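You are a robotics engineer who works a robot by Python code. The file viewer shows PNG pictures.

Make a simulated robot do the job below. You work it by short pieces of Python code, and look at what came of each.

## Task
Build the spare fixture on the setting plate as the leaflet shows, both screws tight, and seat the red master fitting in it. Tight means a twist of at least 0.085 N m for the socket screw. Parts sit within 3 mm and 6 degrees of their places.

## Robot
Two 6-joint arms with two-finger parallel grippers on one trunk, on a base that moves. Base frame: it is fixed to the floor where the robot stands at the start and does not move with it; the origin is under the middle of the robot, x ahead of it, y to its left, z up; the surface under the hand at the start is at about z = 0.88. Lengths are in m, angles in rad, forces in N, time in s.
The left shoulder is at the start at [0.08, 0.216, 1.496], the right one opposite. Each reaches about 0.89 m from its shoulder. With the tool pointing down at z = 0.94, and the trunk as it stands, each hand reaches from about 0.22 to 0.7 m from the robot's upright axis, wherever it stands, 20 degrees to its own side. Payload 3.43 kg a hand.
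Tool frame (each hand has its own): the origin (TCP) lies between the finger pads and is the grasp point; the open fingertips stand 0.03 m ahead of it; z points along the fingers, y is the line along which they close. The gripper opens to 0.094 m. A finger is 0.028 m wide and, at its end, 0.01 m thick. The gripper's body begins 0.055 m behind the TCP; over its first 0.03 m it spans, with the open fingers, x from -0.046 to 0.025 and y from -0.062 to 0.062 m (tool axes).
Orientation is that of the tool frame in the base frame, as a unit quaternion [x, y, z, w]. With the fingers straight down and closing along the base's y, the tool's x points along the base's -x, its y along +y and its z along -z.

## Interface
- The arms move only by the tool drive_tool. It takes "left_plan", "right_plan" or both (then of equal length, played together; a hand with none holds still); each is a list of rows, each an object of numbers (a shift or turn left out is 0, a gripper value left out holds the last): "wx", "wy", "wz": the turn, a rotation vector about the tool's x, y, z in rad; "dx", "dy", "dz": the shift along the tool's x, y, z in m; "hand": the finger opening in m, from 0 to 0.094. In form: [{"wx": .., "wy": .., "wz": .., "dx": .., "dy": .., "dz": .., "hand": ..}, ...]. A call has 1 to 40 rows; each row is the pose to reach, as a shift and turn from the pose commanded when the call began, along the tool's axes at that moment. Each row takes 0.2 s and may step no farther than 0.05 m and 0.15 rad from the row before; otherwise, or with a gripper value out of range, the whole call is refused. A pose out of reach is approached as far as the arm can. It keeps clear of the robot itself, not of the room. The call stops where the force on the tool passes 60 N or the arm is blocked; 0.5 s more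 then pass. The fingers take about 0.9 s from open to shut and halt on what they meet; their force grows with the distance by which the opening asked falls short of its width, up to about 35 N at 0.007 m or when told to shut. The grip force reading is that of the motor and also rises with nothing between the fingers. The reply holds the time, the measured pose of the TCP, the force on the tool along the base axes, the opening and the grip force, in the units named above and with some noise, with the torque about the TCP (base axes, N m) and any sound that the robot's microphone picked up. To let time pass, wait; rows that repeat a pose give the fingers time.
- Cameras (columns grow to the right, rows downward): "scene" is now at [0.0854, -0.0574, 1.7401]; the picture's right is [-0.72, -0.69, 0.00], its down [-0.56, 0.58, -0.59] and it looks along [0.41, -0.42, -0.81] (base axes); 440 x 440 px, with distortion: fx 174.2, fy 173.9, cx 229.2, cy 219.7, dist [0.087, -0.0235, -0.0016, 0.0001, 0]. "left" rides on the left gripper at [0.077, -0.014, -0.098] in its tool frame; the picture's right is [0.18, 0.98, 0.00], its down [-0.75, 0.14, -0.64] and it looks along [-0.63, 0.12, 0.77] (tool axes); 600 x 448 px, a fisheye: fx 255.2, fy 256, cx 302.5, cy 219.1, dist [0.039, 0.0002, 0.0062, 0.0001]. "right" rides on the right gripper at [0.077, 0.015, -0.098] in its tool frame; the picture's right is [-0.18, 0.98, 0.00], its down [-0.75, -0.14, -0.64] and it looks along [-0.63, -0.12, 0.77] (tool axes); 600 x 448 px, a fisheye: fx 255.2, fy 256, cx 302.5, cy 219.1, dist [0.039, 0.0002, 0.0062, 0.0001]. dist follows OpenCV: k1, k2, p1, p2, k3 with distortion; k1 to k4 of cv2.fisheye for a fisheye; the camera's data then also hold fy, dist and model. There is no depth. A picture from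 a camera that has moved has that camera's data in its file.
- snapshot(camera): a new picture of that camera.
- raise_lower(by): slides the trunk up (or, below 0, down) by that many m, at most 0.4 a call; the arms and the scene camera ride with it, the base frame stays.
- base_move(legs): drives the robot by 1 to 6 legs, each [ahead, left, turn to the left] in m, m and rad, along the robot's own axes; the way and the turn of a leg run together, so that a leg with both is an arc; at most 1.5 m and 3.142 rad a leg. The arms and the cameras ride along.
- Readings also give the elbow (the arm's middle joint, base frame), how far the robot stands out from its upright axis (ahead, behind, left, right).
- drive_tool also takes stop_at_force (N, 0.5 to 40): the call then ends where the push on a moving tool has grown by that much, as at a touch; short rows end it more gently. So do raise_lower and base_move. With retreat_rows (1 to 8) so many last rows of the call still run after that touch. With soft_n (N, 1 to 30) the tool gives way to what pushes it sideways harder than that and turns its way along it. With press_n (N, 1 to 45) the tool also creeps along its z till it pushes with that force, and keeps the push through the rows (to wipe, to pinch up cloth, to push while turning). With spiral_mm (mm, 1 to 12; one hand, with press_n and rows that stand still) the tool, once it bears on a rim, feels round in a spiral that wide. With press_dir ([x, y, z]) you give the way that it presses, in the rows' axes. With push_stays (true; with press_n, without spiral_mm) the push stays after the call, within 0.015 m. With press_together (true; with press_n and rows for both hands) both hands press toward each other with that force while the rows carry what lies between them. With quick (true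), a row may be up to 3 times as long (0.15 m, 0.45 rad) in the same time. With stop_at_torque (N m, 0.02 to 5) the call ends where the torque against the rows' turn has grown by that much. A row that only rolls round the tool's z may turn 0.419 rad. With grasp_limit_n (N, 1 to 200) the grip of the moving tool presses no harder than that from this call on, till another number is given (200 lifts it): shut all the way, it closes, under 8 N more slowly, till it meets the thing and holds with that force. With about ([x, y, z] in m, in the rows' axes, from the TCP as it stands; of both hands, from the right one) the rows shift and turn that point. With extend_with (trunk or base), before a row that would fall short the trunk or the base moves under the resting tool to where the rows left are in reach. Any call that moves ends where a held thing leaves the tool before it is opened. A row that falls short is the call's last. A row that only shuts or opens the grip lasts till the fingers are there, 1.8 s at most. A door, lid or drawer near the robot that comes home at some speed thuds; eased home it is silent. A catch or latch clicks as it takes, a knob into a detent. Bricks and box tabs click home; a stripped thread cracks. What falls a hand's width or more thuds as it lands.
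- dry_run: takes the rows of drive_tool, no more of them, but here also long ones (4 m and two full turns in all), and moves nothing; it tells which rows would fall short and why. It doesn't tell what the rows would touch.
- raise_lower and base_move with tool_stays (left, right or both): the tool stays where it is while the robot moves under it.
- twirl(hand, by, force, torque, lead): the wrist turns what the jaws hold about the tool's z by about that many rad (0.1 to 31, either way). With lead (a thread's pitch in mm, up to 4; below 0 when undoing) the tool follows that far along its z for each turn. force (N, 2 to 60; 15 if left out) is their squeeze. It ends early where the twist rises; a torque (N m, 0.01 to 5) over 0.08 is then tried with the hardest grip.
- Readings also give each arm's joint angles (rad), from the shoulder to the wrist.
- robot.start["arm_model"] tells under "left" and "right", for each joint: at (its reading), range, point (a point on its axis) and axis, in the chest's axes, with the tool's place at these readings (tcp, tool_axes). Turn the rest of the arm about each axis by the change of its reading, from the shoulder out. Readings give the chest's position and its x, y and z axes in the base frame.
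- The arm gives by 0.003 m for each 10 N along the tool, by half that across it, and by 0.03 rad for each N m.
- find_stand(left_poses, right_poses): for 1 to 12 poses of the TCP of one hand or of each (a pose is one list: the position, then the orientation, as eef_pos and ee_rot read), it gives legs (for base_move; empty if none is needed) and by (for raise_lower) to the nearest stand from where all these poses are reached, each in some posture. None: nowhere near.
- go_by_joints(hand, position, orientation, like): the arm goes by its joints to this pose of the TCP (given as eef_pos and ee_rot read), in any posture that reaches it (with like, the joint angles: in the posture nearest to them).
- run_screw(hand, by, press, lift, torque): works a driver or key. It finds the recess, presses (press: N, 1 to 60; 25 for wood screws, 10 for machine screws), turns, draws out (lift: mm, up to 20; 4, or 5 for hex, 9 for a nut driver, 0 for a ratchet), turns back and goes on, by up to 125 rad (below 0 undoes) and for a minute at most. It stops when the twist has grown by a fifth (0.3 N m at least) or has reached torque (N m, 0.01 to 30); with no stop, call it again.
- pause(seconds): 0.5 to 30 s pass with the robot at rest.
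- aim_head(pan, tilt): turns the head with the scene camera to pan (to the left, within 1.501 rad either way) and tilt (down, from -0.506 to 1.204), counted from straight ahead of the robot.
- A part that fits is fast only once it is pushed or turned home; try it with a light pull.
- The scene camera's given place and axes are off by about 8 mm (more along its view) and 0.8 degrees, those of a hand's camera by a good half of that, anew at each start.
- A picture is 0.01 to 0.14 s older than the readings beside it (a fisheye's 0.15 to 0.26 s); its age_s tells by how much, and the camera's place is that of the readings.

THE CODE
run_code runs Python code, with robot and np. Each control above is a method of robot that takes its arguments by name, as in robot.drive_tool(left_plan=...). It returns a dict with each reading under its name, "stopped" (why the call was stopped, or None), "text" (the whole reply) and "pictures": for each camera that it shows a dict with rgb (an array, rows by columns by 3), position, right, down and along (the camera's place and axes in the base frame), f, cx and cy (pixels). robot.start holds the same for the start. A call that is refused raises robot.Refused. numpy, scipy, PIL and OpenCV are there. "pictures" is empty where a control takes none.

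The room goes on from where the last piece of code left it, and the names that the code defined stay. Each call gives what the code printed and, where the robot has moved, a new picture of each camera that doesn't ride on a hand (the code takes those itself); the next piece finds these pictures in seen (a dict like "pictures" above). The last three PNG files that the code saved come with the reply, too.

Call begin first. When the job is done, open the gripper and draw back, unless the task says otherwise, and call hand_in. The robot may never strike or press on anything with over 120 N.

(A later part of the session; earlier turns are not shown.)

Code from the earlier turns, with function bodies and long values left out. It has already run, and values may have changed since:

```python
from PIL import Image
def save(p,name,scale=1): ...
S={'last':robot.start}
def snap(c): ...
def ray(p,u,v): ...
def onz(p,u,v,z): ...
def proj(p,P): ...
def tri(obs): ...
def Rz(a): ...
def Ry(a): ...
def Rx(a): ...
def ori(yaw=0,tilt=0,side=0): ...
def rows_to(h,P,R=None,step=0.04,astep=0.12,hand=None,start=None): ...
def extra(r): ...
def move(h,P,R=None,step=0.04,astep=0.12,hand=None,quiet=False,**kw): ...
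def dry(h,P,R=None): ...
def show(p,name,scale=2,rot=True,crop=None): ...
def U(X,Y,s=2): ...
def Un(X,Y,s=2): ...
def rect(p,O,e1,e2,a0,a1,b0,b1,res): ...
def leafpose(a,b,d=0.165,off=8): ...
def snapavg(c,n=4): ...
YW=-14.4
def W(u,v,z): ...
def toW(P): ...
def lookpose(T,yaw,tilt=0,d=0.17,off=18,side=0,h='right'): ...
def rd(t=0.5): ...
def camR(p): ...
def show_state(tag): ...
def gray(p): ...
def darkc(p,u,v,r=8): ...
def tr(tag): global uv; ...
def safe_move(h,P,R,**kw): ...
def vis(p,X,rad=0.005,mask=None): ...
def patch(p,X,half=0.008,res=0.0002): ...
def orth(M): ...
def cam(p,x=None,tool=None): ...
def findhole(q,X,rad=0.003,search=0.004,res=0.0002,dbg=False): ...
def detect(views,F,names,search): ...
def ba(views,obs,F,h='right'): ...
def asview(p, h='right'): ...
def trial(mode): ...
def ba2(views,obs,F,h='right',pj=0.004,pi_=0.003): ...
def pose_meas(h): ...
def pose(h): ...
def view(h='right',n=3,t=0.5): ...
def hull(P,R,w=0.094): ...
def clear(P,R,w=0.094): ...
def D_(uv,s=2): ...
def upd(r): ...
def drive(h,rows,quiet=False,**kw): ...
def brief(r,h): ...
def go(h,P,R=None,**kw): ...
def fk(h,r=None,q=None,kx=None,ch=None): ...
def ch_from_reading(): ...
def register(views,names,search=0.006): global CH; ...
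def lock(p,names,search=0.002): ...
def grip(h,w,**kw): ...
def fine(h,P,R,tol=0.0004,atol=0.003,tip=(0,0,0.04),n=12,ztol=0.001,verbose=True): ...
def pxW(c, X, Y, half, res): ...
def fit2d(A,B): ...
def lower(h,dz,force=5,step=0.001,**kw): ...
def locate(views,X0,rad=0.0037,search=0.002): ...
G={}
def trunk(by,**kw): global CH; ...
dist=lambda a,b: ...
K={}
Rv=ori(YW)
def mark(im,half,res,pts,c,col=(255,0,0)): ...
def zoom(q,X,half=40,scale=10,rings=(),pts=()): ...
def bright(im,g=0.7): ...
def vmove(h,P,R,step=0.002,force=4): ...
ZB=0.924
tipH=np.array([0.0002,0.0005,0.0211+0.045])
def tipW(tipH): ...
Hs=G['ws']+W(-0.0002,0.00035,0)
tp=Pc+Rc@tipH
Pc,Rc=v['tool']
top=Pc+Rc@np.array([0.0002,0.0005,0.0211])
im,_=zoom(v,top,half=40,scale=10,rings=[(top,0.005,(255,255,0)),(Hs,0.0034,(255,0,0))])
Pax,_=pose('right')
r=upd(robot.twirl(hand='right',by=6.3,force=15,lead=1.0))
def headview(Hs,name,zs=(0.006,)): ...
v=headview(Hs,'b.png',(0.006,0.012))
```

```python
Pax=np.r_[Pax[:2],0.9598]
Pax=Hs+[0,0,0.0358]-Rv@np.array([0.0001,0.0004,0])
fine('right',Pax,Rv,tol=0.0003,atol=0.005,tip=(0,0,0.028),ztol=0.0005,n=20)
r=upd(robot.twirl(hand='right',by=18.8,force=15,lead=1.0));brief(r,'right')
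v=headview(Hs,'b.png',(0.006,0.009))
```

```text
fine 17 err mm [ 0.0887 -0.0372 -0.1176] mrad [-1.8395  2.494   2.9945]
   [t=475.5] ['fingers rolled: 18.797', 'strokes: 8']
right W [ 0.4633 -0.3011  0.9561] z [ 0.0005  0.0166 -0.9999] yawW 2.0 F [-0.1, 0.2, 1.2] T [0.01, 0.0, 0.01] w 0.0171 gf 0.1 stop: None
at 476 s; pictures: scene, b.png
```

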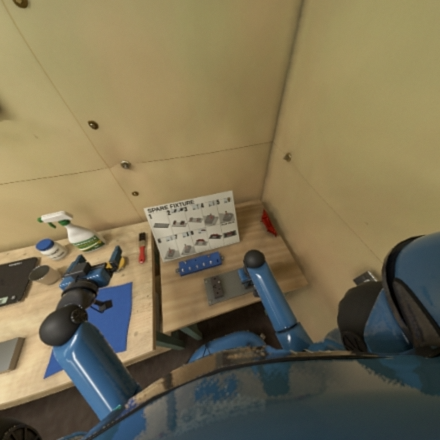

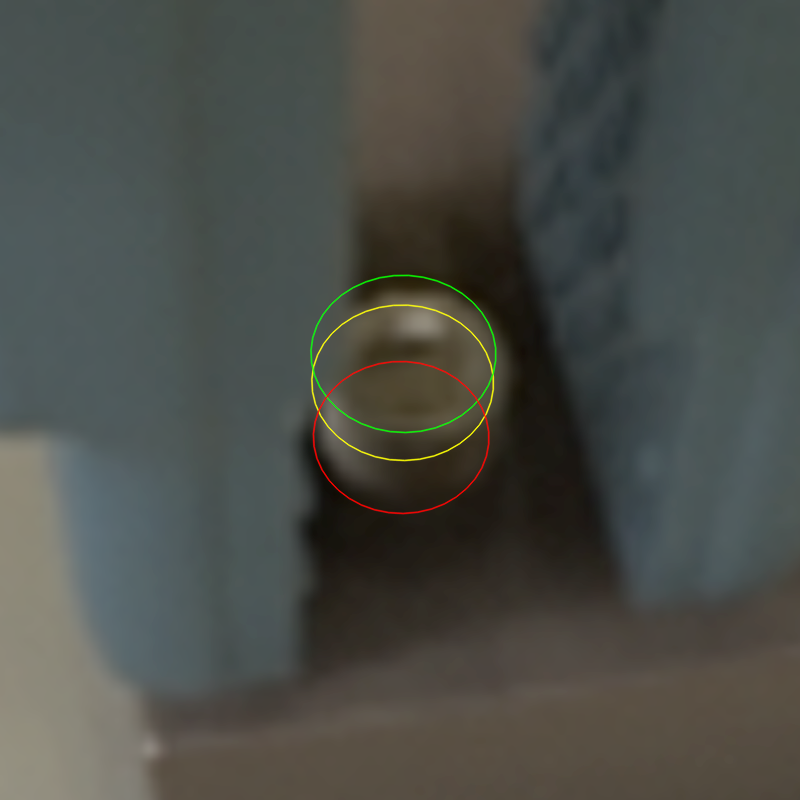

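```python
Pax=Hs+[0,0,0.0332]-Rv@np.array([0.0001,0.0004,0])
fine('right',Pax,Rv,tol=0.0003,atol=0.005,tip=(0,0,0.028),ztol=0.0005,n=20)
r=upd(robot.twirl(hand='right',by=16,force=15,lead=1.0,torque=0.12));brief(r,'right')
v=headview(Hs,'b.png',(0.006,0.009))
```

```text
fine 11 err mm [ 0.1138 -0.1497 -0.3833] mrad [ 1.5379 -1.9697  0.8115]
   [t=522.9] ['fingers rolled: 6.545', 'strokes: 6', 'stopped: it turns too hard, or the strokes slip, at about 0.10 N m']
right W [ 0.4636 -0.3     0.9555] z [-0.0001 -0.0031 -1.    ] yawW -45.4 F [0.2, -0.5, 0.6] T [-0.05, 0.03, -0.01] w 0.016 gf 0.0 stop: it turns too hard, or the strokes slip, at about 0.10 N m
at 523 s; pictures: scene, b.png
```

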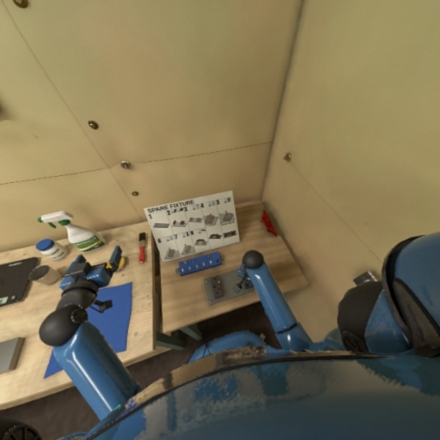

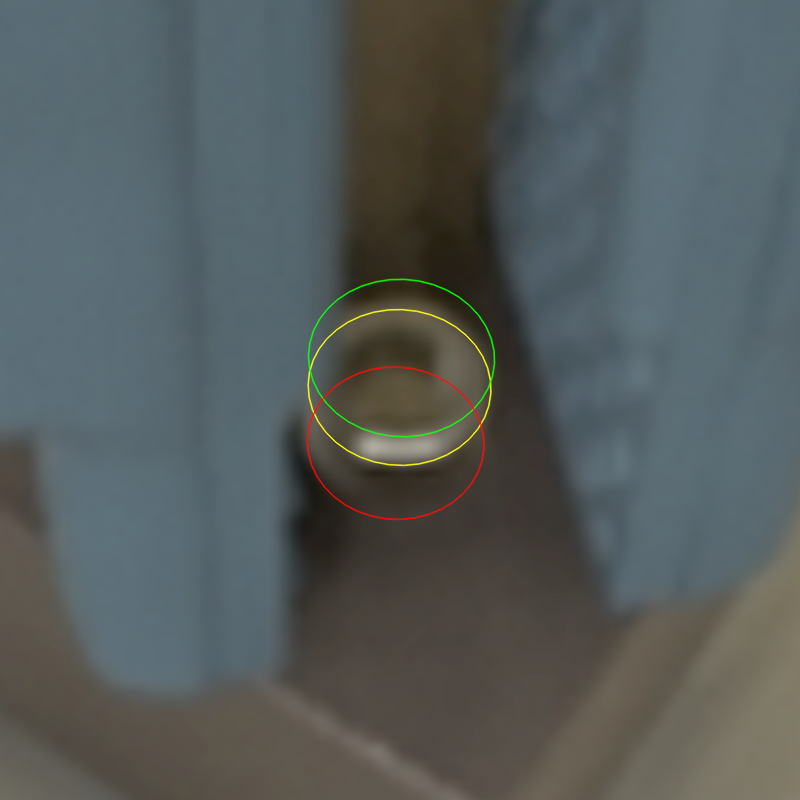

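```python
def tq(n=6):
    T=[];Fz=[]
    for i in range(n):
        r=rd(0.5);T.append(r['right_wrist_torque']);Fz.append(r['right_mean force'])
    return np.mean(T,0),np.mean(Fz,0)
Rs=ori(YW+20)
go('right',Hs+[0,0,0.0318]-Rs@np.array([0.0001,0.0004,0]),Rs,quiet=True)
fine('right',Hs+[0,0,0.0312]-Rs@np.array([0.0001,0.0004,0]),Rs,tol=0.0003,atol=0.005,tip=(0,0,0.028),ztol=0.0004,n=20)
v0=headview(Hs,'a.png',(0.006,))
print('open',tq(10))
grip('right',0.0,grasp_limit_n=200)
print('shut',tq(10))
for i in range(5):
    r=drive('right',[dict(wz=0.05),dict(wz=0.10),dict(wz=0.15)],quiet=True);print(i,tq(8),r['right_grip_force'],r['right_grip_width'])
```

```text
fine 9 err mm [ 0.167  -0.1012 -0.2011] mrad [1.6997 0.429  2.7305]
open (array([-0.057, -0.065,  0.037]), array([ 2.518, -0.26 ,  2.906]))
right W [ 0.4634 -0.3002  0.9553] z [ 0.0041 -0.0008 -1.    ] yawW 20.2 F [1.4, -0.3, 3.0] T [-0.06, -0.06, 0.02] w 0.0081 gf 35.3 stop: None
shut (array([-0.05 , -0.037,  0.015]), array([ 1.372, -1.298,  3.312]))
0 (array([-0.025 , -0.0688,  0.0075]), array([ 0.9038, -1.255 ,  5.5288])) 35.2 0.0081
1 (array([ 0.0312, -0.0238,  0.0212]), array([ 1.5725, -1.645 ,  3.5025])) 35.0 0.008
2 (array([-0.0187,  0.0163,  0.0363]), array([ 1.84  , -1.6975,  3.7075])) 35.0 0.0084
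3 (array([-0.0012,  0.0162,  0.01  ]), array([ 1.6   , -1.7625,  4.0125])) 35.1 0.0084
4 (array([-0.015 , -0.0163,  0.02  ]), array([ 0.1   , -0.4175,  4.085 ])) 35.6 0.0084
at 566 s; pictures: scene, a.png
```

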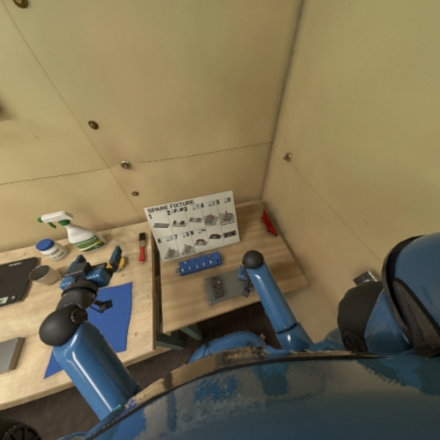

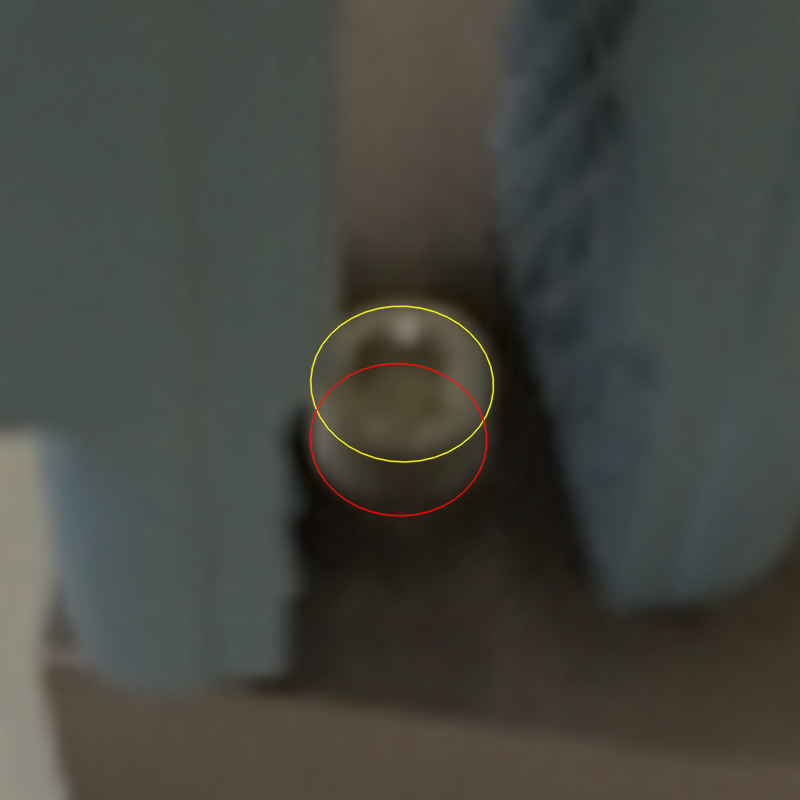

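```python
grip('right',0.02,quiet=True)
Rs=ori(YW)
go('right',Hs+[0,0,0.0345]-Rs@np.array([0.0001,0.0004,0]),Rs,quiet=True)
fine('right',Hs+[0,0,0.0333]-Rs@np.array([0.0001,0.0004,0]),Rs,tol=0.0003,atol=0.005,tip=(0,0,0.028),ztol=0.0003,n=20)
print('open',tq(6))
r=upd(robot.twirl(hand='right',by=7,force=25,lead=0.5,torque=0.12));brief(r,'right')
print('open',tq(6))
v=headview(Hs,'b.png',(0.006,))
```

```text
fine 11 err mm [-0.1345 -0.2576  0.0358] mrad [-0.2814 -0.7305 -0.592 ]
open (array([-0.0033, -0.005 ,  0.005 ]), array([0.0217, 0.1267, 0.07  ]))
   [t=587.1] ['fingers rolled: 0.035', 'strokes: 2', 'stopped: the twist at the wrist rose to the torque asked for']
right W [ 0.4639 -0.3002  0.9572] z [-0.0047  0.0004 -1.    ] yawW -12.2 F [-0.1, 0.0, 0.7] T [-0.01, 0.02, -0.04] w 0.0156 gf 0.1 stop: the twist at the wrist rose to the torque asked for
open (array([-0.005 ,  0.0117, -0.0067]), array([ 0.095 , -0.0067, -0.115 ]))
at 591 s; pictures: scene, b.png
```

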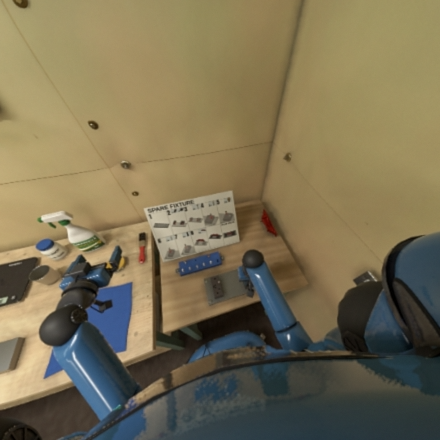

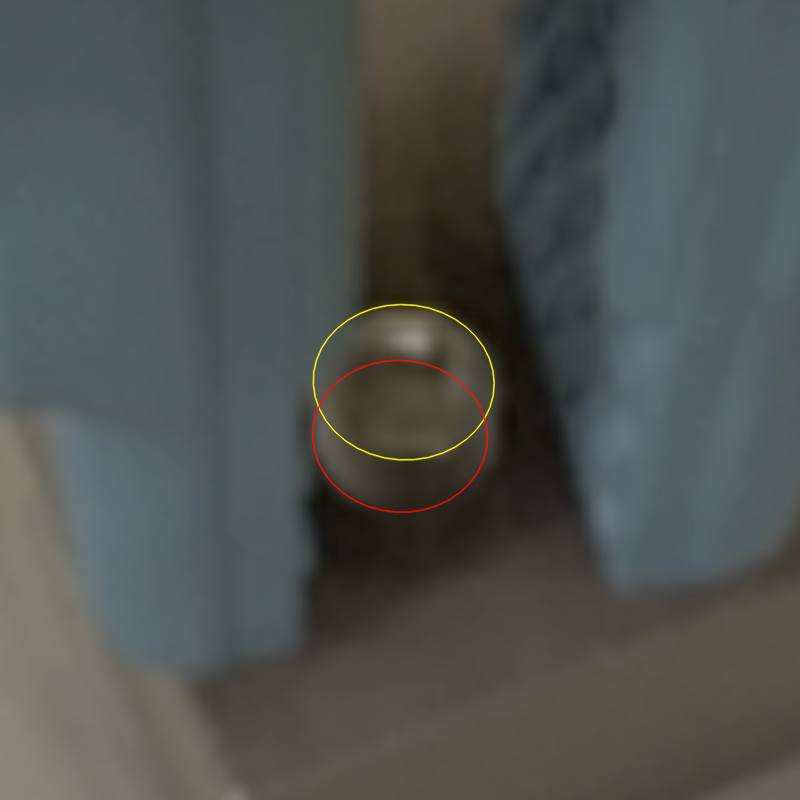

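```python
def roll(a,lim,step=0.04):
    n=int(abs(a)/step);y0=S['last']['right_joint angles'][6]
    S['mute']=True
    r=drive('right',[dict(wz=float(a*f)) for f in np.arange(1,n+1)/n],quiet=True,stop_at_torque=lim) if lim else drive('right',[dict(wz=float(a*f)) for f in np.arange(1,n+1)/n],quiet=True)
    S['mute']=False
    print('roll lim',lim,'turned %.3f'%(r['right_joint angles'][6]-y0),'T',r['right_wrist_torque'],'F',r['right_contact_force'],'STOP' if r['stopped'] else 'no stop')
    return r
Rs=ori(YW+40)
go('right',Hs+[0,0,0.0335]-Rs@np.array([0.0001,0.0004,0]),Rs,quiet=True)
fine('right',Hs+[0,0,0.0328]-Rs@np.array([0.0001,0.0004,0]),Rs,tol=0.0003,atol=0.005,tip=(0,0,0.028),ztol=0.0003,n=20)
roll(0.4,0.09);roll(-0.4,None,0.1)
grip('right',0.0)
for lim in [0.09,0.12,0.16]:
    roll(0.4,lim)
```

```text
fine 20 err mm [-0.8555 -0.2617 -0.3628] mrad [ 3.8321  2.7566 -0.7242]
roll lim 0.09 turned 0.396 T [-0.01, 0.01, -0.02] F [-0.3, 0.3, -1.2] no stop
roll lim None turned -0.400 T [-0.02, -0.03, -0.02] F [1.1, 0.5, -0.1] no stop
right W [ 0.4647 -0.2993  0.9575] z [-0.0022 -0.0048 -1.    ] yawW 40.2 F [-0.6, 0.3, -0.1] T [0.06, 0.01, 0.06] w 0.0081 gf 34.5 stop: None
right W [ 0.4646 -0.2992  0.9575] z [-0.0022 -0.0049 -1.    ] yawW 39.3 F [-0.7, -0.5, 2.1] T [-0.01, 0.0, 0.0] w 0.008 gf 34.7 stop: stopped in row 2 (right hand): the torque grew by the amount asked; the commanded pose is now the measured one
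roll lim 0.09 turned 0.016 T [-0.01, 0.0, 0.0] F [-0.7, -0.5, 2.1] STOP
right W [ 0.4646 -0.2989  0.9575] z [-0.002  -0.0029 -1.    ] yawW 38.0 F [-0.3, -0.7, 0.1] T [0.01, 0.03, 0.06] w 0.0078 gf 34.0 stop: stopped in row 2 (right hand): the torque grew by the amount asked; the commanded pose is now the measured one
roll lim 0.12 turned 0.022 T [0.01, 0.03, 0.06] F [-0.3, -0.7, 0.1] STOP
right W [ 0.4651 -0.2996  0.9573] z [-0.0038  0.0003 -1.    ] yawW 17.0 F [-0.7, 0.3, 1.0] T [0.03, -0.02, 0.05] w 0.0078 gf 34.6 stop: stopped in row 10 (right hand): the torque grew by the amount asked; the commanded pose is now the measured one
roll lim 0.16 turned 0.362 T [0.03, -0.02, 0.05] F [-0.7, 0.3, 1.0] STOP
at 611 s; pictures: scene
```

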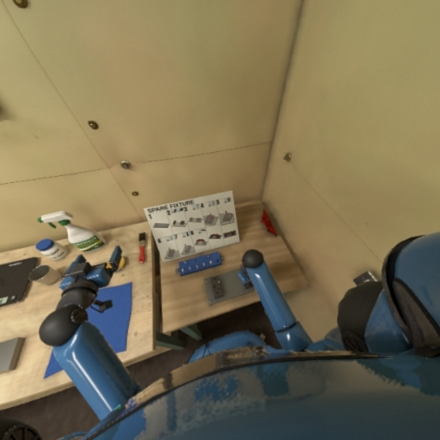

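```python
grip('right',0.03,quiet=True)
P,R=pose('right');go('right',P+[0,0,0.03],R,step=0.01,quiet=True)
go('right',K['s1']+[0,0,0.06],Rv,quiet=True)
fine('right',K['s1']+[0,0,0.038],Rv,tip=(0,0,0.03),atol=0.005)
v=view()
im,M=zoom(v,K['s1'],half=25,scale=16,rings=[(K['s1'],0.005,(255,0,0)),(K['s1']-[0,0,0.006],0.005,(0,255,0)),(np.r_[K['s1'][:2],0.899],0.003,(255,255,0))]);Image.fromarray(bright(im)).save('b.png')
```

```text
fine 6 err mm [-0.222   0.0783 -0.4206] mrad [-2.6087  1.7955 -0.5253]
at 619 s; pictures: scene, b.png
```

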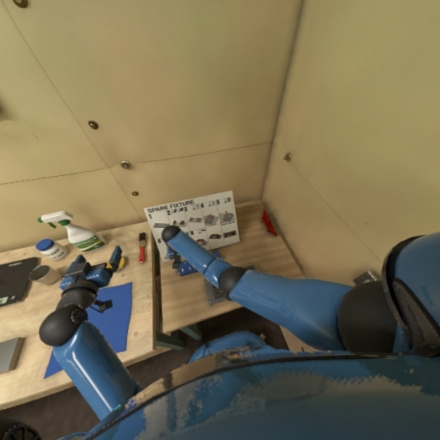

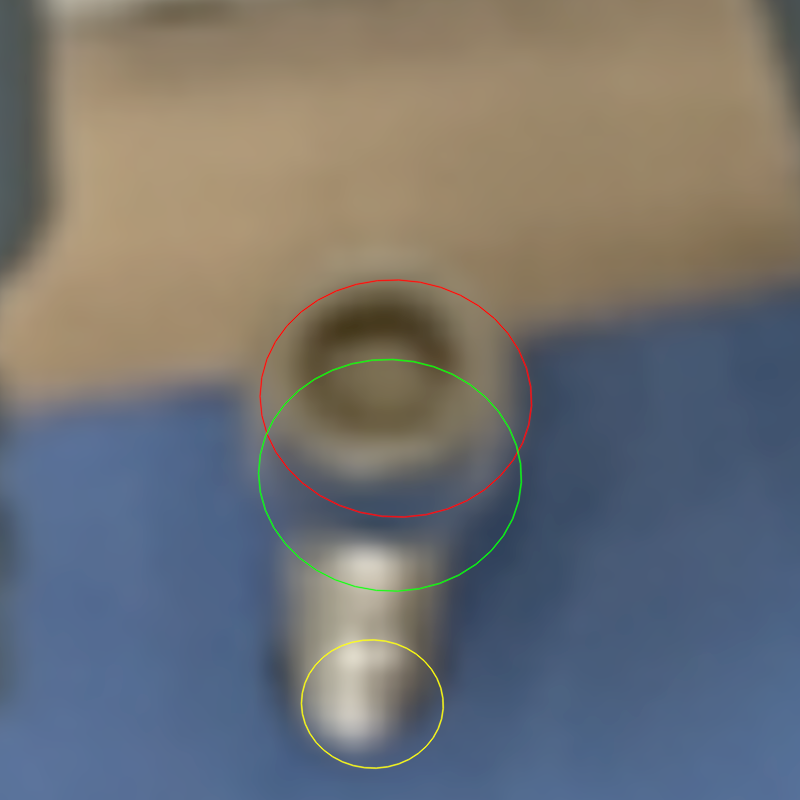

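```python
def unz(M,X,Y): return np.linalg.solve(M[:,:2],np.array([X,Y])-M[:,2])
T=onz(v,*unz(M,378,368),0.926);print(toW(T),toW(onz(v,*unz(M,360,690),0.899)))
GC=np.array([0,0.0004,0])
Pg=T+[0,0,0.021]-Rv@GC
r=vmove('right',Pg,Rv,0.003);assert not r['stopped']
fine('right',Pg,Rv,tip=(0,0,0.03),atol=0.004)
grip('right',0.018,quiet=True);r=grip('right',0.0)
vg=view();Pt,Rt=vg['tool'];top=Rt.T@(T-Pt);print(S['last']['right_mean force'],top)
r=lower('right',-0.034,force=8,step=0.002)
tipH=np.array([top[0],0.0005,top[2]+0.0445])
v1=view();Pc,Rc=v1['tool'];tp=Pc+Rc@tipH
im1,_=zoom(v1,tp,half=25,scale=12,rings=[(tp,0.0025,(255,255,0))])
go('right',W(0.62,-0.07,1.003),Rv,quiet=True)
Ph=G['n6']+[0,0,0.008]-Rv@tipH
go('right',Ph+W(0.010,0,0),Rv,step=0.03)
v=view();Pc,Rc=v['tool']
for n in ['n6','n5','n3']:
    X0=np.r_[G[n][:2],ZB];X,s,rad,e=findhole(v,X0,rad=0.0036,search=0.002);print(n,toW(X-X0)*1000,s,rad)
tp=Pc+Rc@tipH
im,_=zoom(v,tp+[0,0,-0.01],half=25,scale=12,rings=[(tp,0.0025,(255,255,0)),(G['n6'],0.0034,(255,0,0))]);Image.fromarray(bright(np.hstack([im1,im]))).save('b.png')
```

```text
[ 0.658  -0.0357  0.926 ] [ 0.6576 -0.0357  0.899 ]
right W [ 0.6571 -0.0358  0.9471] z [-0.0047  0.0077 -1.    ] yawW -0.0 F [-0.5, -0.4, 0.0] T [0.02, -0.02, 0.02] w 0.0297 gf 0.1 stop: None
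fine 12 err mm [ 0.6378 -0.0606 -0.0889] mrad [-5.8795 -3.2346 -0.3278]
right W [ 0.6579 -0.0366  0.9467] z [ 0.0011  0.0032 -1.    ] yawW -0.1 F [-0.6, 0.3, -0.2] T [-0.02, -0.01, 0.02] w 0.0089 gf 35.7 stop: None
[-0.02, -0.14, 0.12] [-0.0001  0.0009  0.0207]
right W [ 0.6581 -0.0352  0.9802] z [ 0.0002  0.003  -1.    ] yawW -0.1 F [0.4, 0.0, -0.7] T [-0.02, -0.03, 0.0] w 0.0089 gf 35.1 stop: None
right W [ 0.4721 -0.1539  0.9981] z [ 0.0004 -0.002  -1.    ] yawW -0.2 F [-0.5, 0.8, 0.5] T [-0.01, -0.02, 0.03] w 0.0089 gf 34.4 stop: None
n6 [ 0.3251 -0.0882  0.    ] 0.5942239 0.003521013800023763
n5 [ 0.4045 -0.5972  0.    ] 0.5893343 0.003984876592276112
n3 [ 0.7945 -1.3813  0.    ] 0.3263792 0.0038392221577390044
at 636 s; pictures: scene, b.png
```

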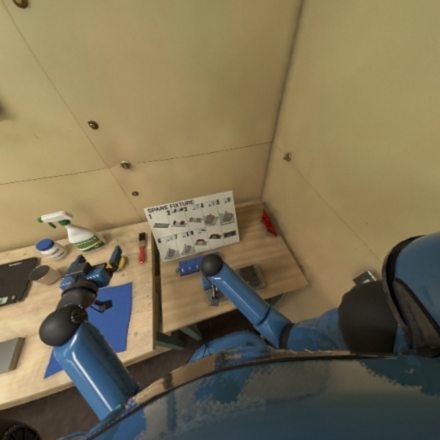

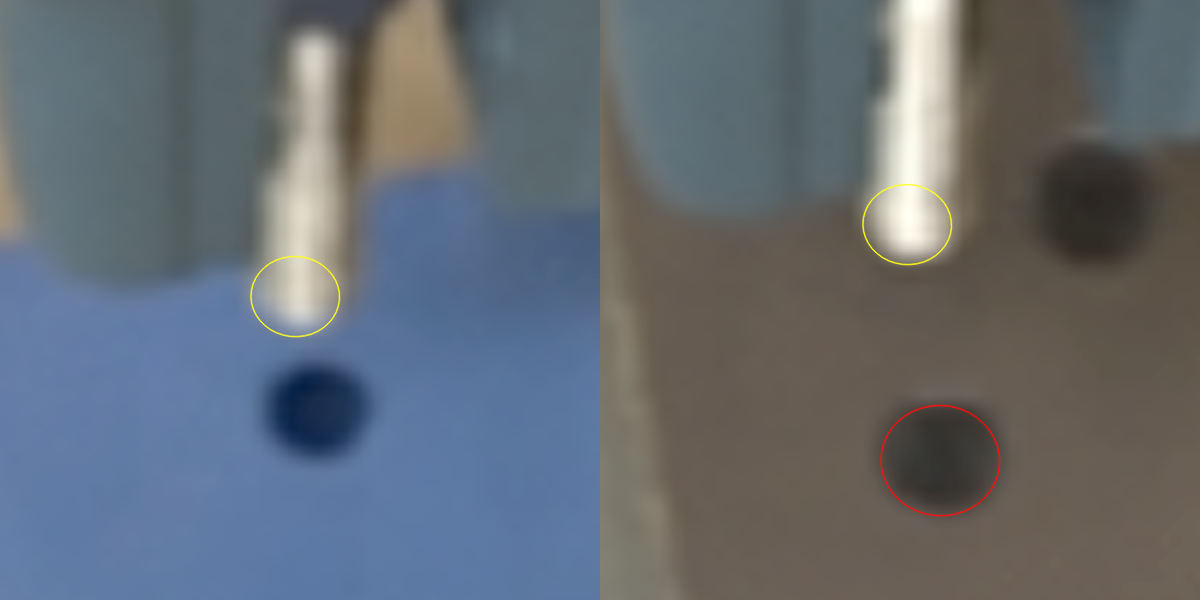

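```python
tipH=np.array([top[0]-0.0002,-0.0003,top[2]+0.0445])
Hs=G['n6']+W(0.0003,-0.0001,0)
go('right',Hs+[0,0,0.005]-Rv@tipH,Rv,step=0.01,quiet=True)
fine('right',Hs+[0,0,0.002]-Rv@tipH,Rv,tol=0.0003,atol=0.005,tip=tipH,n=20)
r=lower('right',0.008,force=3);print(tipW(tipH),toW(Hs))
if not r['stopped']:
    r=lower('right',0.027,force=4);print(tipW(tipH),toW(Hs))
v=view();Pc,Rc=v['tool'];print(S['last']['right_mean force'])
tt=Pc+Rc@top
im,_=zoom(v,tt,half=40,scale=10,rings=[(tt,0.005,(255,255,0)),(Hs,0.0034,(255,0,0))]);Image.fromarray(bright(im)).save('b.png')
```

```text
fine 14 err mm [ 0.0078  0.0216 -0.212 ] mrad [-1.6404  1.3399 -0.2313]
right W [ 0.461  -0.1532  0.9829] z [-0.0019 -0.003  -1.    ] yawW -0.0 F [-0.8, 0.0, 0.0] T [0.02, -0.01, 0.01] w 0.0089 gf 35.3 stop: None
[ 0.4612 -0.1538  0.9177] [ 0.4611 -0.1538  0.924 ]
   [t=651.6] ["stopped in row 27 (right hand): the force on the tool changed by as much as was asked; the commanded pose now lies on the row's line, as far along as the tool got"]
right W [ 0.4603 -0.1542  0.9567] z [-0.0013 -0.0035 -1.    ] yawW -0.0 F [-1.9, -2.4, 1.6] T [-0.11, 0.04, -0.02] w 0.0089 gf 35.0 stop: stopped in row 27 (right hand): the force on the tool changed by as much as was asked; the commanded pose now lies on the row's line, as far along as the tool got
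[ 0.4606 -0.1547  0.8915] [ 0.4611 -0.1538  0.924 ]
[-1.72, -3.02, 1.41]
at 652 s; pictures: scene, b.png
```

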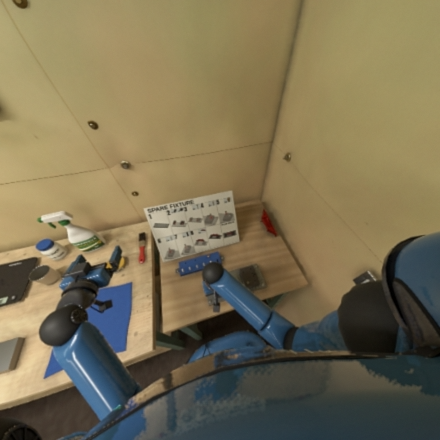

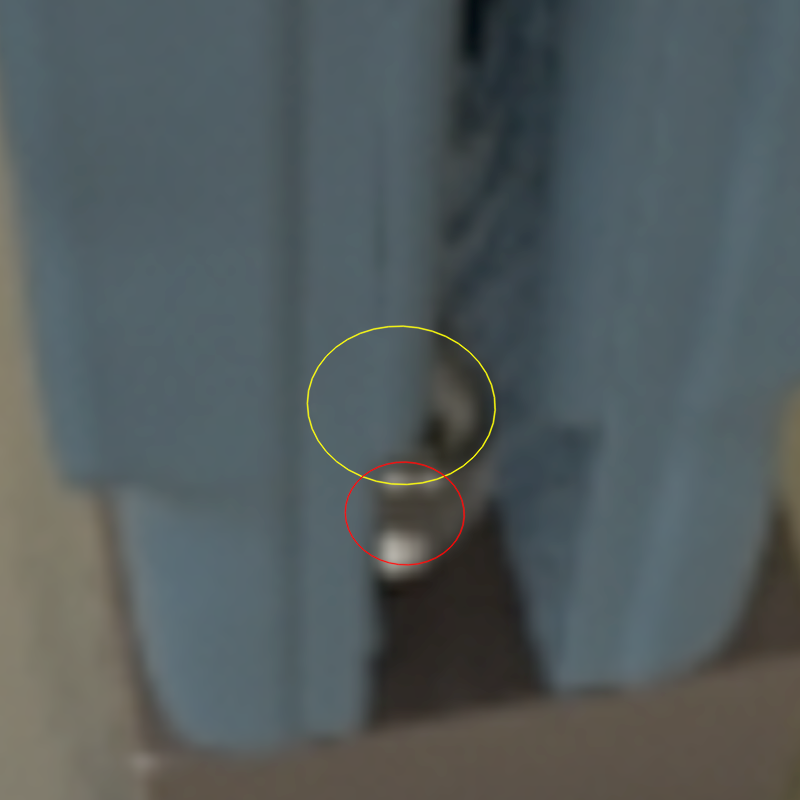

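```python
grip('right',0.02,quiet=True)
v=headview(Hs,'a.png',(0.006,0.012))
Pax=Hs+[0,0,0.0365]-Rv@np.array([0.0,0.0002,0])
fine('right',Pax,Rv,tol=0.0003,atol=0.005,tip=(0,0,0.028),ztol=0.0005,n=20)
r=upd(robot.twirl(hand='right',by=18.8,force=15,lead=1.0));brief(r,'right')
v=headview(Hs,'b.png',(0.006,0.009))
```

```text
fine 8 err mm [-0.2752  0.0854 -0.2594] mrad [ 1.5988  2.6304 -1.5929]
   [t=722.0] ['fingers rolled: 18.797', 'strokes: 8']
right W [ 0.4607 -0.1537  0.9573] z [-0.0034 -0.0046 -1.    ] yawW 2.0 F [-0.5, 1.6, -0.4] T [0.02, 0.01, -0.02] w 0.016 gf 0.1 stop: None
at 723 s; pictures: scene, a.png, b.png
```

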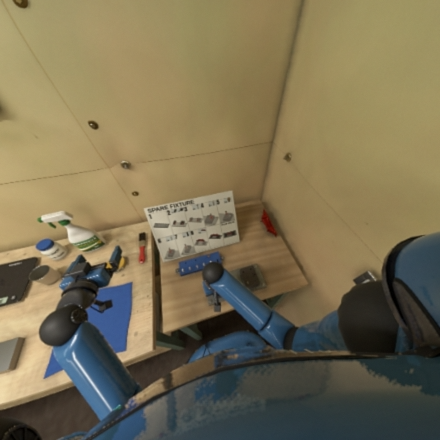

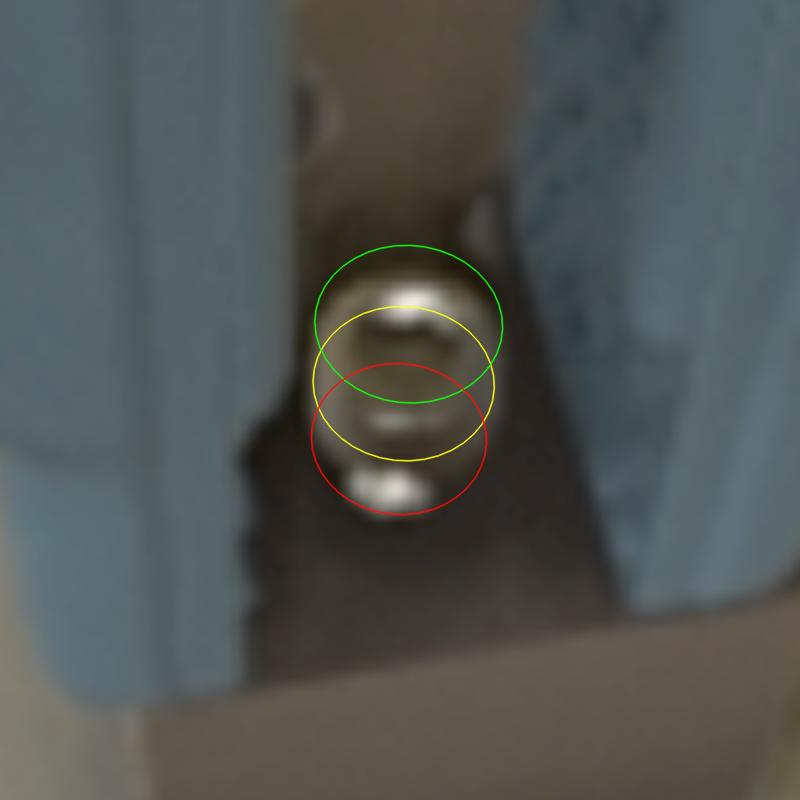

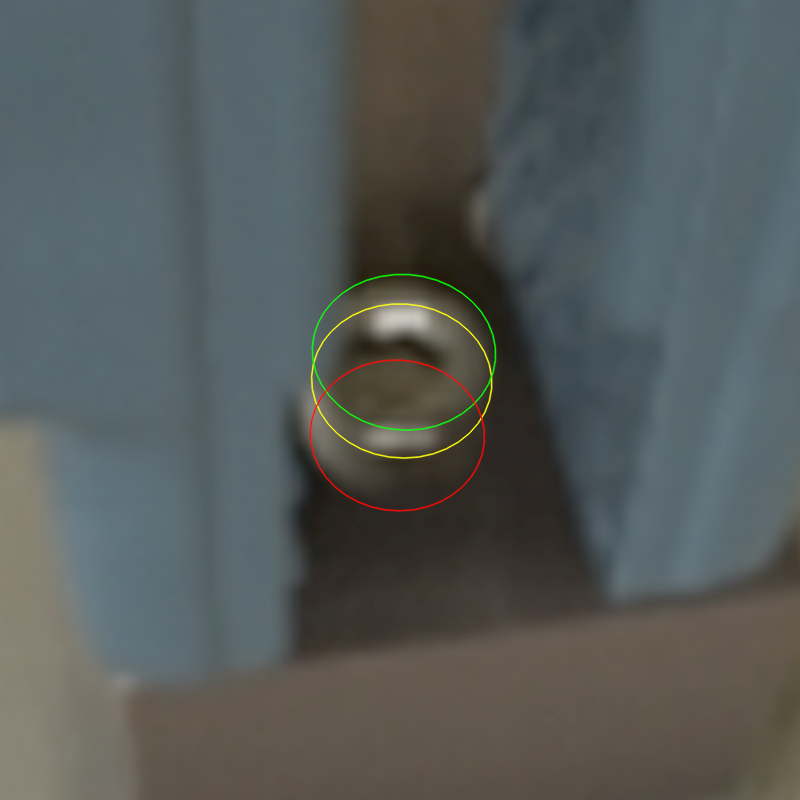

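```python
Pax=Hs+[0,0,0.0342]-Rv@np.array([0.0,0.0002,0])
fine('right',Pax,Rv,tol=0.0003,atol=0.005,tip=(0,0,0.028),ztol=0.0004,n=20)
r=upd(robot.twirl(hand='right',by=16,force=20,lead=0.7,torque=0.12));brief(r,'right')
print('open',tq(4))
v=headview(Hs,'b.png',(0.006,0.009))
```

```text
fine 3 err mm [0.0128 0.0853 0.2707] mrad [ 2.0986 -0.0274 -2.1665]
   [t=780.2] ['fingers rolled: 12.811', 'strokes: 7', 'stopped: the twist at the wrist rose to the torque asked for']
right W [ 0.461  -0.1542  0.9551] z [ 0.0003 -0.0032 -1.    ] yawW -23.4 F [-0.6, 0.1, 0.2] T [0.01, 0.02, 0.01] w 0.0168 gf 0.0 stop: the twist at the wrist rose to the torque asked for
open (array([ 0.0075, -0.015 ,  0.0025]), array([ 0.07 , -0.13 ,  0.555]))
at 783 s; pictures: scene, b.png
```

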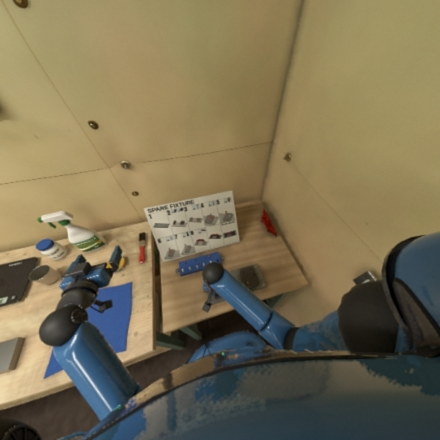

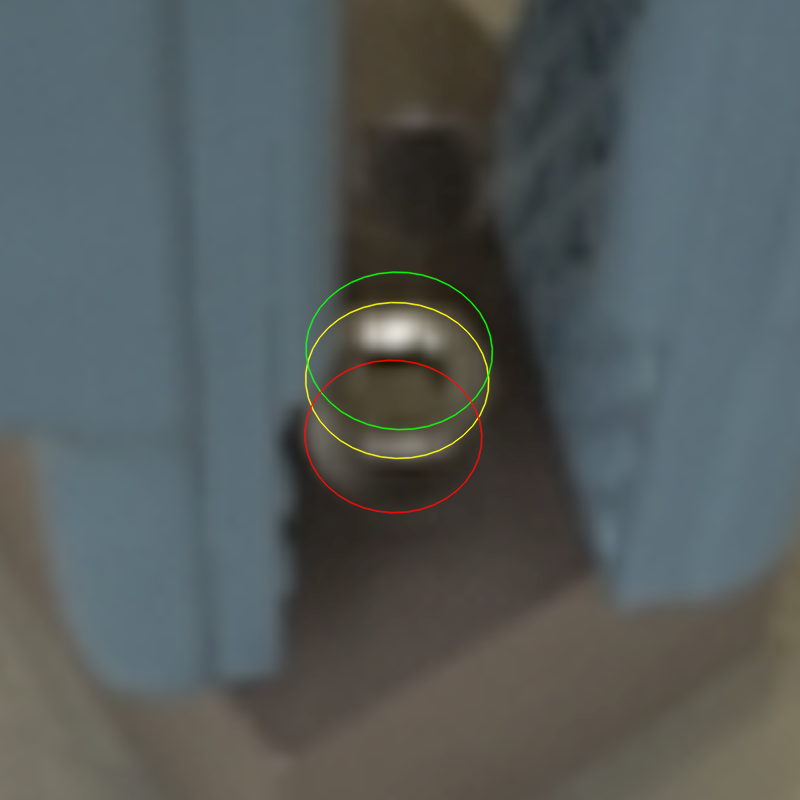

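```python
Rs=ori(YW+30)
go('right',Hs+[0,0,0.0345]-Rs@np.array([0.0,0.0002,0]),Rs,quiet=True,hand=0.02)
fine('right',Hs+[0,0,0.033]-Rs@np.array([0.0,0.0002,0]),Rs,tol=0.0003,atol=0.005,tip=(0,0,0.028),ztol=0.0003,n=20)
print('open',tq(4))
grip('right',0.0)
for lim in [0.10,0.12,0.16]:
    roll(0.4,lim)
grip('right',0.03,quiet=True)
P,R=pose('right');go('right',P+[0,0,0.03],R,step=0.01,quiet=True)
P,R=lookpose(W(0.47,-0.23,0.925),YW,25,d=0.17,off=22);go('right',P,R,hand=0.094)
v=view();show(v,'a.png',scale=3,crop=(100,30,500,260))
```

```text
fine 19 err mm [-0.1891 -0.0806 -0.2615] mrad [-1.9544  2.2393 -1.6122]
open (array([ 0.015, -0.01 ,  0.005]), array([-0.0825, -0.03  ,  0.165 ]))
right W [ 0.4611 -0.1543  0.9566] z [ 0.0012 -0.0028 -1.    ] yawW 29.9 F [-0.8, -0.9, 1.0] T [-0.07, -0.05, 0.02] w 0.0091 gf 34.3 stop: None
roll lim 0.1 turned 0.394 T [0.06, 0.01, 0.03] F [-1.4, 0.1, 0.0] no stop
right W [ 0.4611 -0.1538  0.9573] z [ 0.0039 -0.004  -1.    ] yawW -2.8 F [-1.8, -0.5, 1.2] T [0.01, -0.05, 0.05] w 0.0077 gf 35.8 stop: stopped in row 6 (right hand): the torque grew by the amount asked; the commanded pose is now the measured one
roll lim 0.12 turned 0.178 T [0.01, -0.05, 0.05] F [-1.8, -0.5, 1.2] STOP
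roll lim 0.16 turned 0.395 T [-0.05, -0.06, 0.12] F [1.8, -2.4, -1.2] no stop
right W [ 0.45   -0.2514  0.9854] z [ 0.4055 -0.1094 -0.9075] yawW 0.0 F [-0.6, -0.2, -0.1] T [-0.03, 0.02, 0.02] w 0.0939 gf 0.1 stop: None
at 811 s; pictures: scene, a.png
```

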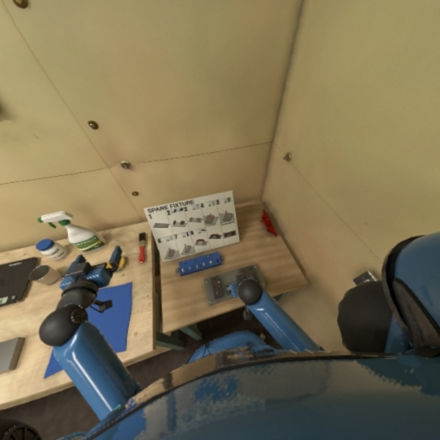

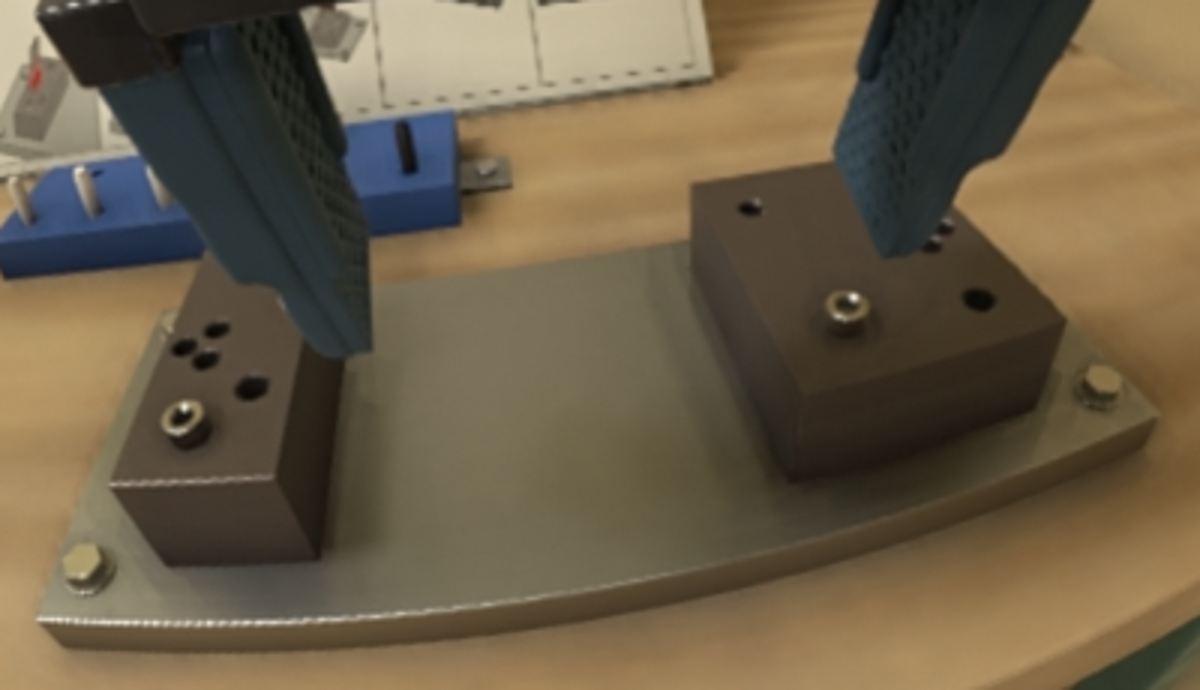

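```python
go('right',Hs+[0,0,0.055],Rv,quiet=True,hand=0.02)
go('right',Hs+[0,0,0.0345]-Rv@np.array([0.0,0.0002,0]),Rv,quiet=True,step=0.007)
fine('right',Hs+[0,0,0.0328]-Rv@np.array([0.0,0.0002,0]),Rv,tol=0.0003,atol=0.005,tip=(0,0,0.028),ztol=0.0003,n=20)
print('open',tq(4))
for i in range(2):
    r=upd(robot.twirl(hand='right',by=3,force=30,lead=0.1,torque=0.125));brief(r,'right')
```

```text
fine 20 err mm [-0.031   0.5768  0.807 ] mrad [3.4485 0.1538 0.0278]
open (array([-0.015 ,  0.0025, -0.    ]), array([ 0.035 , -0.1225, -0.015 ]))
   [t=849.4] ['fingers rolled: 3.002', 'strokes: 4']
right W [ 0.4605 -0.1538  0.9563] z [ 0.0003 -0.0032 -1.    ] yawW 8.1 F [-0.3, -0.1, 0.1] T [0.02, 0.0, 0.0] w 0.016 gf 0.0 stop: None
   [t=866.9] ['fingers rolled: 3.002', 'strokes: 3']
right W [ 0.4611 -0.1541  0.9554] z [-0.0006 -0.0036 -1.    ] yawW -44.4 F [-0.2, -0.4, -0.6] T [-0.02, -0.01, 0.0] w 0.0164 gf 0.0 stop: None
at 867 s; pictures: scene
```

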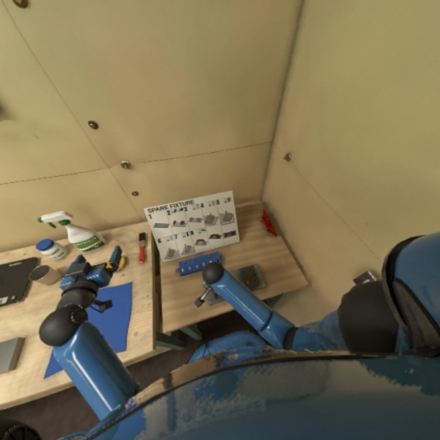

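```python
def hexview(Hs):
    T=Hs+[0,0,0.006]
    P,R=lookpose(T,YW,0,d=0.142,off=8);P[2]=max(P[2],0.9675)
    go('right',np.r_[pose('right')[0][:2],0.9675],pose('right')[1],quiet=True,hand=0.05)
    go('right',P,R,quiet=True);ims=[]
    for k in range(3):
        v=view(n=5);ims.append(patch(v,T,0.008,0.00005))
        if k<2: drive('right',[dict(dx=0.0012,dy=0.0012)],quiet=True)
    return ims
A=hexview(Hs)
def grip_head(Hs,yaw,z=0.0325,off=(0,0.0002,0)):
    Rs=ori(YW+yaw);Pa=Hs+[0,0,z]-Rs@np.array(off)
    go('right',np.r_[Pa[:2],0.9675],Rs,quiet=True,hand=0.022)
    go('right',Pa+[0,0,0.001],Rs,quiet=True,step=0.004)
    fine('right',Pa,Rs,tol=0.0003,atol=0.006,tip=(0,0,0.028),ztol=0.0004,n=30)
    print('open',tq(2));grip('right',0.0)
grip_head(Hs,15)
for i in range(4): roll(0.13,None,0.04)
grip('right',0.03,quiet=True)
B=hexview(Hs)
Image.fromarray(bright(np.vstack([np.hstack(A),np.hstack(B)]))).save('a.png')
```

```text
fine 30 err mm [-0.0725  0.5668  0.4813] mrad [-0.8086 -1.6581 -0.3921]
open (array([-0.005,  0.015,  0.015]), array([-0.14 , -0.185,  0.13 ]))
right W [ 0.4622 -0.1538  0.956 ] z [ 0.0002 -0.0002 -1.    ] yawW 15.0 F [0.6, -0.8, 0.4] T [0.05, -0.01, 0.06] w 0.0087 gf 34.8 stop: None
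roll lim None turned 0.125 T [-0.01, -0.06, 0.07] F [0.3, 0.4, -3.1] no stop
roll lim None turned 0.131 T [-0.04, -0.02, 0.12] F [0.9, -1.6, -3.4] no stop
roll lim None turned 0.133 T [-0.06, -0.02, 0.13] F [1.2, -2.4, -2.5] no stop
roll lim None turned 0.129 T [0.03, 0.01, 0.05] F [-1.1, -0.2, -2.6] no stop
at 900 s; pictures: scene, a.png
```

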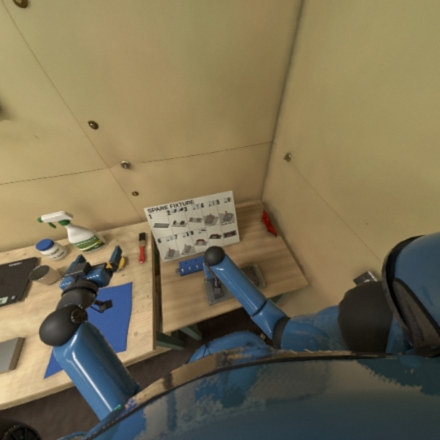

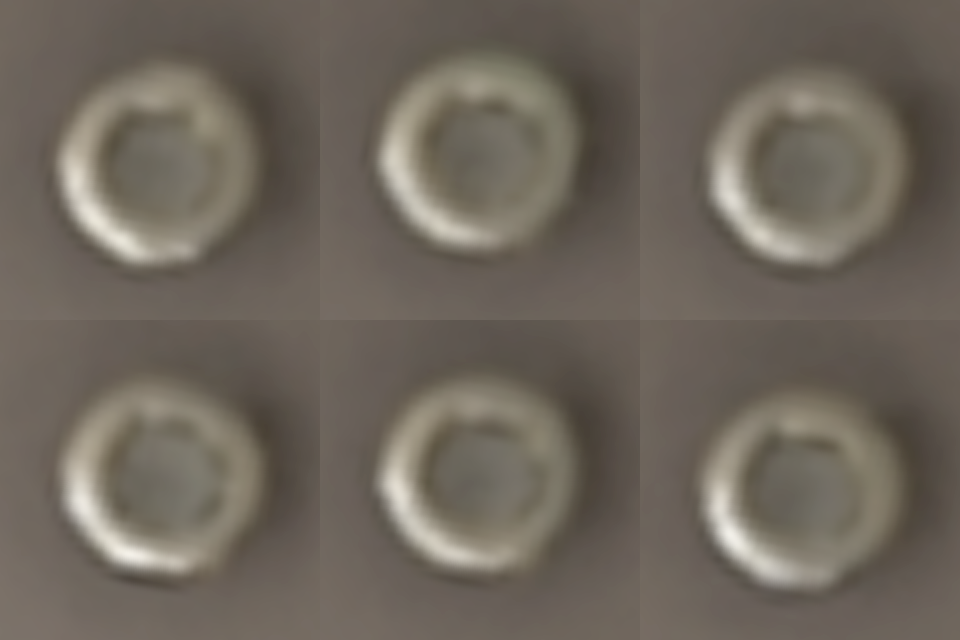

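```python
ZP=0.920
def hover_pin(n,R=None,xoff=0.0,rad=0.00325,ztop=ZP,hand=0.022):
    R=Rv if R is None else R
    T=np.r_[K[n][:2],ztop]
    P,_=pose('right')
    if P[2]<0.985: go('right',np.r_[P[:2],0.988],pose('right')[1],quiet=True,step=0.015)
    go('right',T+[0,0,0.066]-R@[xoff,0,0],R,quiet=True,hand=hand)
    go('right',T+[0,0,0.038]-R@[xoff,0,0],R,quiet=True,step=0.015)
    v=view()
    im,M=zoom(v,T-[0,0,0.008],half=25,scale=16,rings=[(T,0.002,(255,0,0)),(T-[0,0,0.0015],rad,(0,255,0)),(np.r_[T[:2],0.899],rad,(255,255,0))])
    return v,im,M
v,im,M=hover_pin('p5');Image.fromarray(im).save('a.png')
```

```text
at 903 s; pictures: scene, a.png
```

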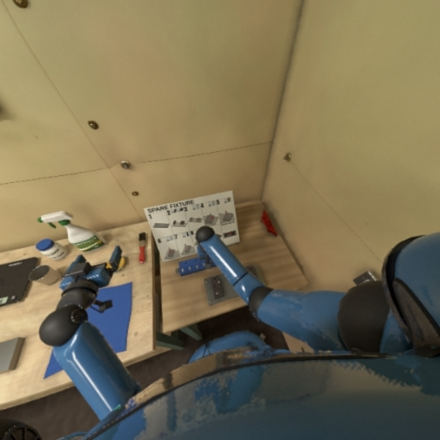

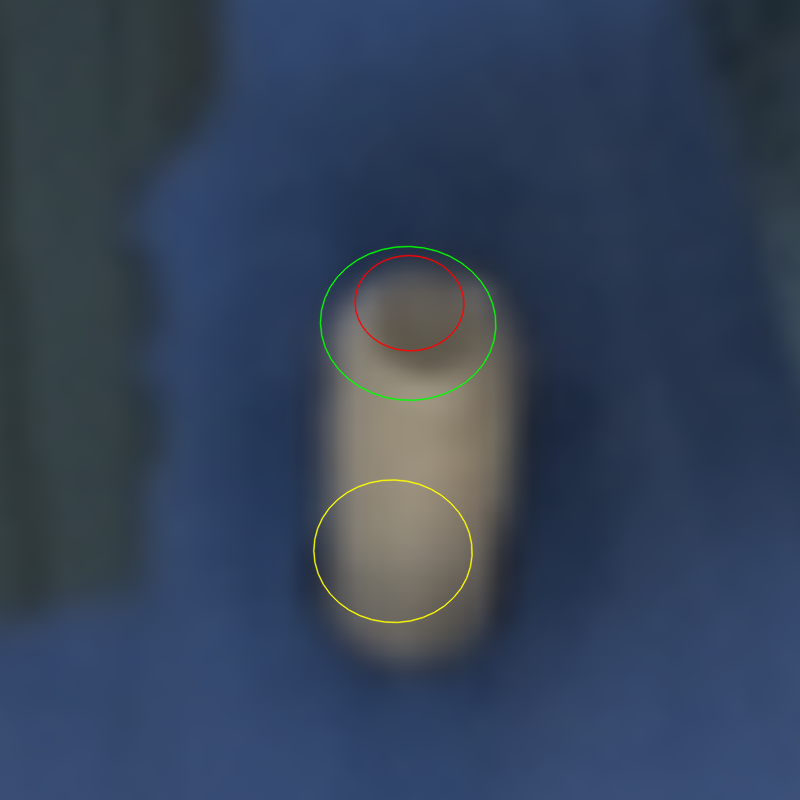

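```python
ZP=0.9207
def pick_pin(T,depth=0.008,R=None,xoff=0.0,lift=0.030):
    R=Rv if R is None else R
    Pg=T+[0,0,0.0305-depth]-R@np.array([xoff,0.0002,0])
    r=move('right',Pg,R,step=0.003,stop_at_force=4,quiet=True);assert not r['stopped']
    fine('right',Pg,R,tip=(xoff,0,0.03),atol=0.005,tol=0.00045,ztol=0.0006,n=20)
    grip('right',0.012,quiet=True);r=grip('right',0.0)
    vg=view();Pt,Rt=vg['tool'];top=Rt.T@(T-Pt);print('F',S['last']['right_mean force'],'top in hand',top*1000)
    r=lower('right',-lift,force=10,step=0.002)
    return top,vg
T=onz(v,*unz(M,421,322),ZP);B=onz(v,*unz(M,407,590),0.899);print(toW(T),toW(B))
top,vg=pick_pin(T)
v1=view();Pc,Rc=v1['tool']
rings=[(Pc+Rc@np.array([top[0],0.0002,top[2]+d]),0.002,c) for d,c in [(0,(255,0,0)),(0.025,(0,255,0)),(0.030,(255,255,0)),(0.035,(0,255,255))]]
im,M=zoom(v1,Pc+Rc@(top+[0,0,0.02]),half=30,scale=14,rings=rings);Image.fromarray(im).save('a.png')
```

```text
[ 0.616  -0.1585  0.9207] [ 0.6154 -0.1585  0.899 ]
fine 15 err mm [0.1678 0.2878 0.0629] mrad [ 2.6232 -0.9942 -3.309 ]
right W [ 0.6166 -0.1587  0.9438] z [ 0.0008  0.0029 -1.    ] yawW -0.2 F [-0.2, 0.0, 0.3] T [0.01, 0.03, -0.01] w 0.0052 gf 35.2 stop: None
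F [0.13, -0.07, 0.42] top in hand [ 0.6131  0.1686 23.0676]
right W [ 0.6159 -0.159   0.9731] z [-0.0003  0.0027 -1.    ] yawW -0.2 F [-0.6, 0.5, 0.4] T [-0.01, 0.04, -0.03] w 0.0052 gf 34.9 stop: None
at 918 s; pictures: scene, a.png
```

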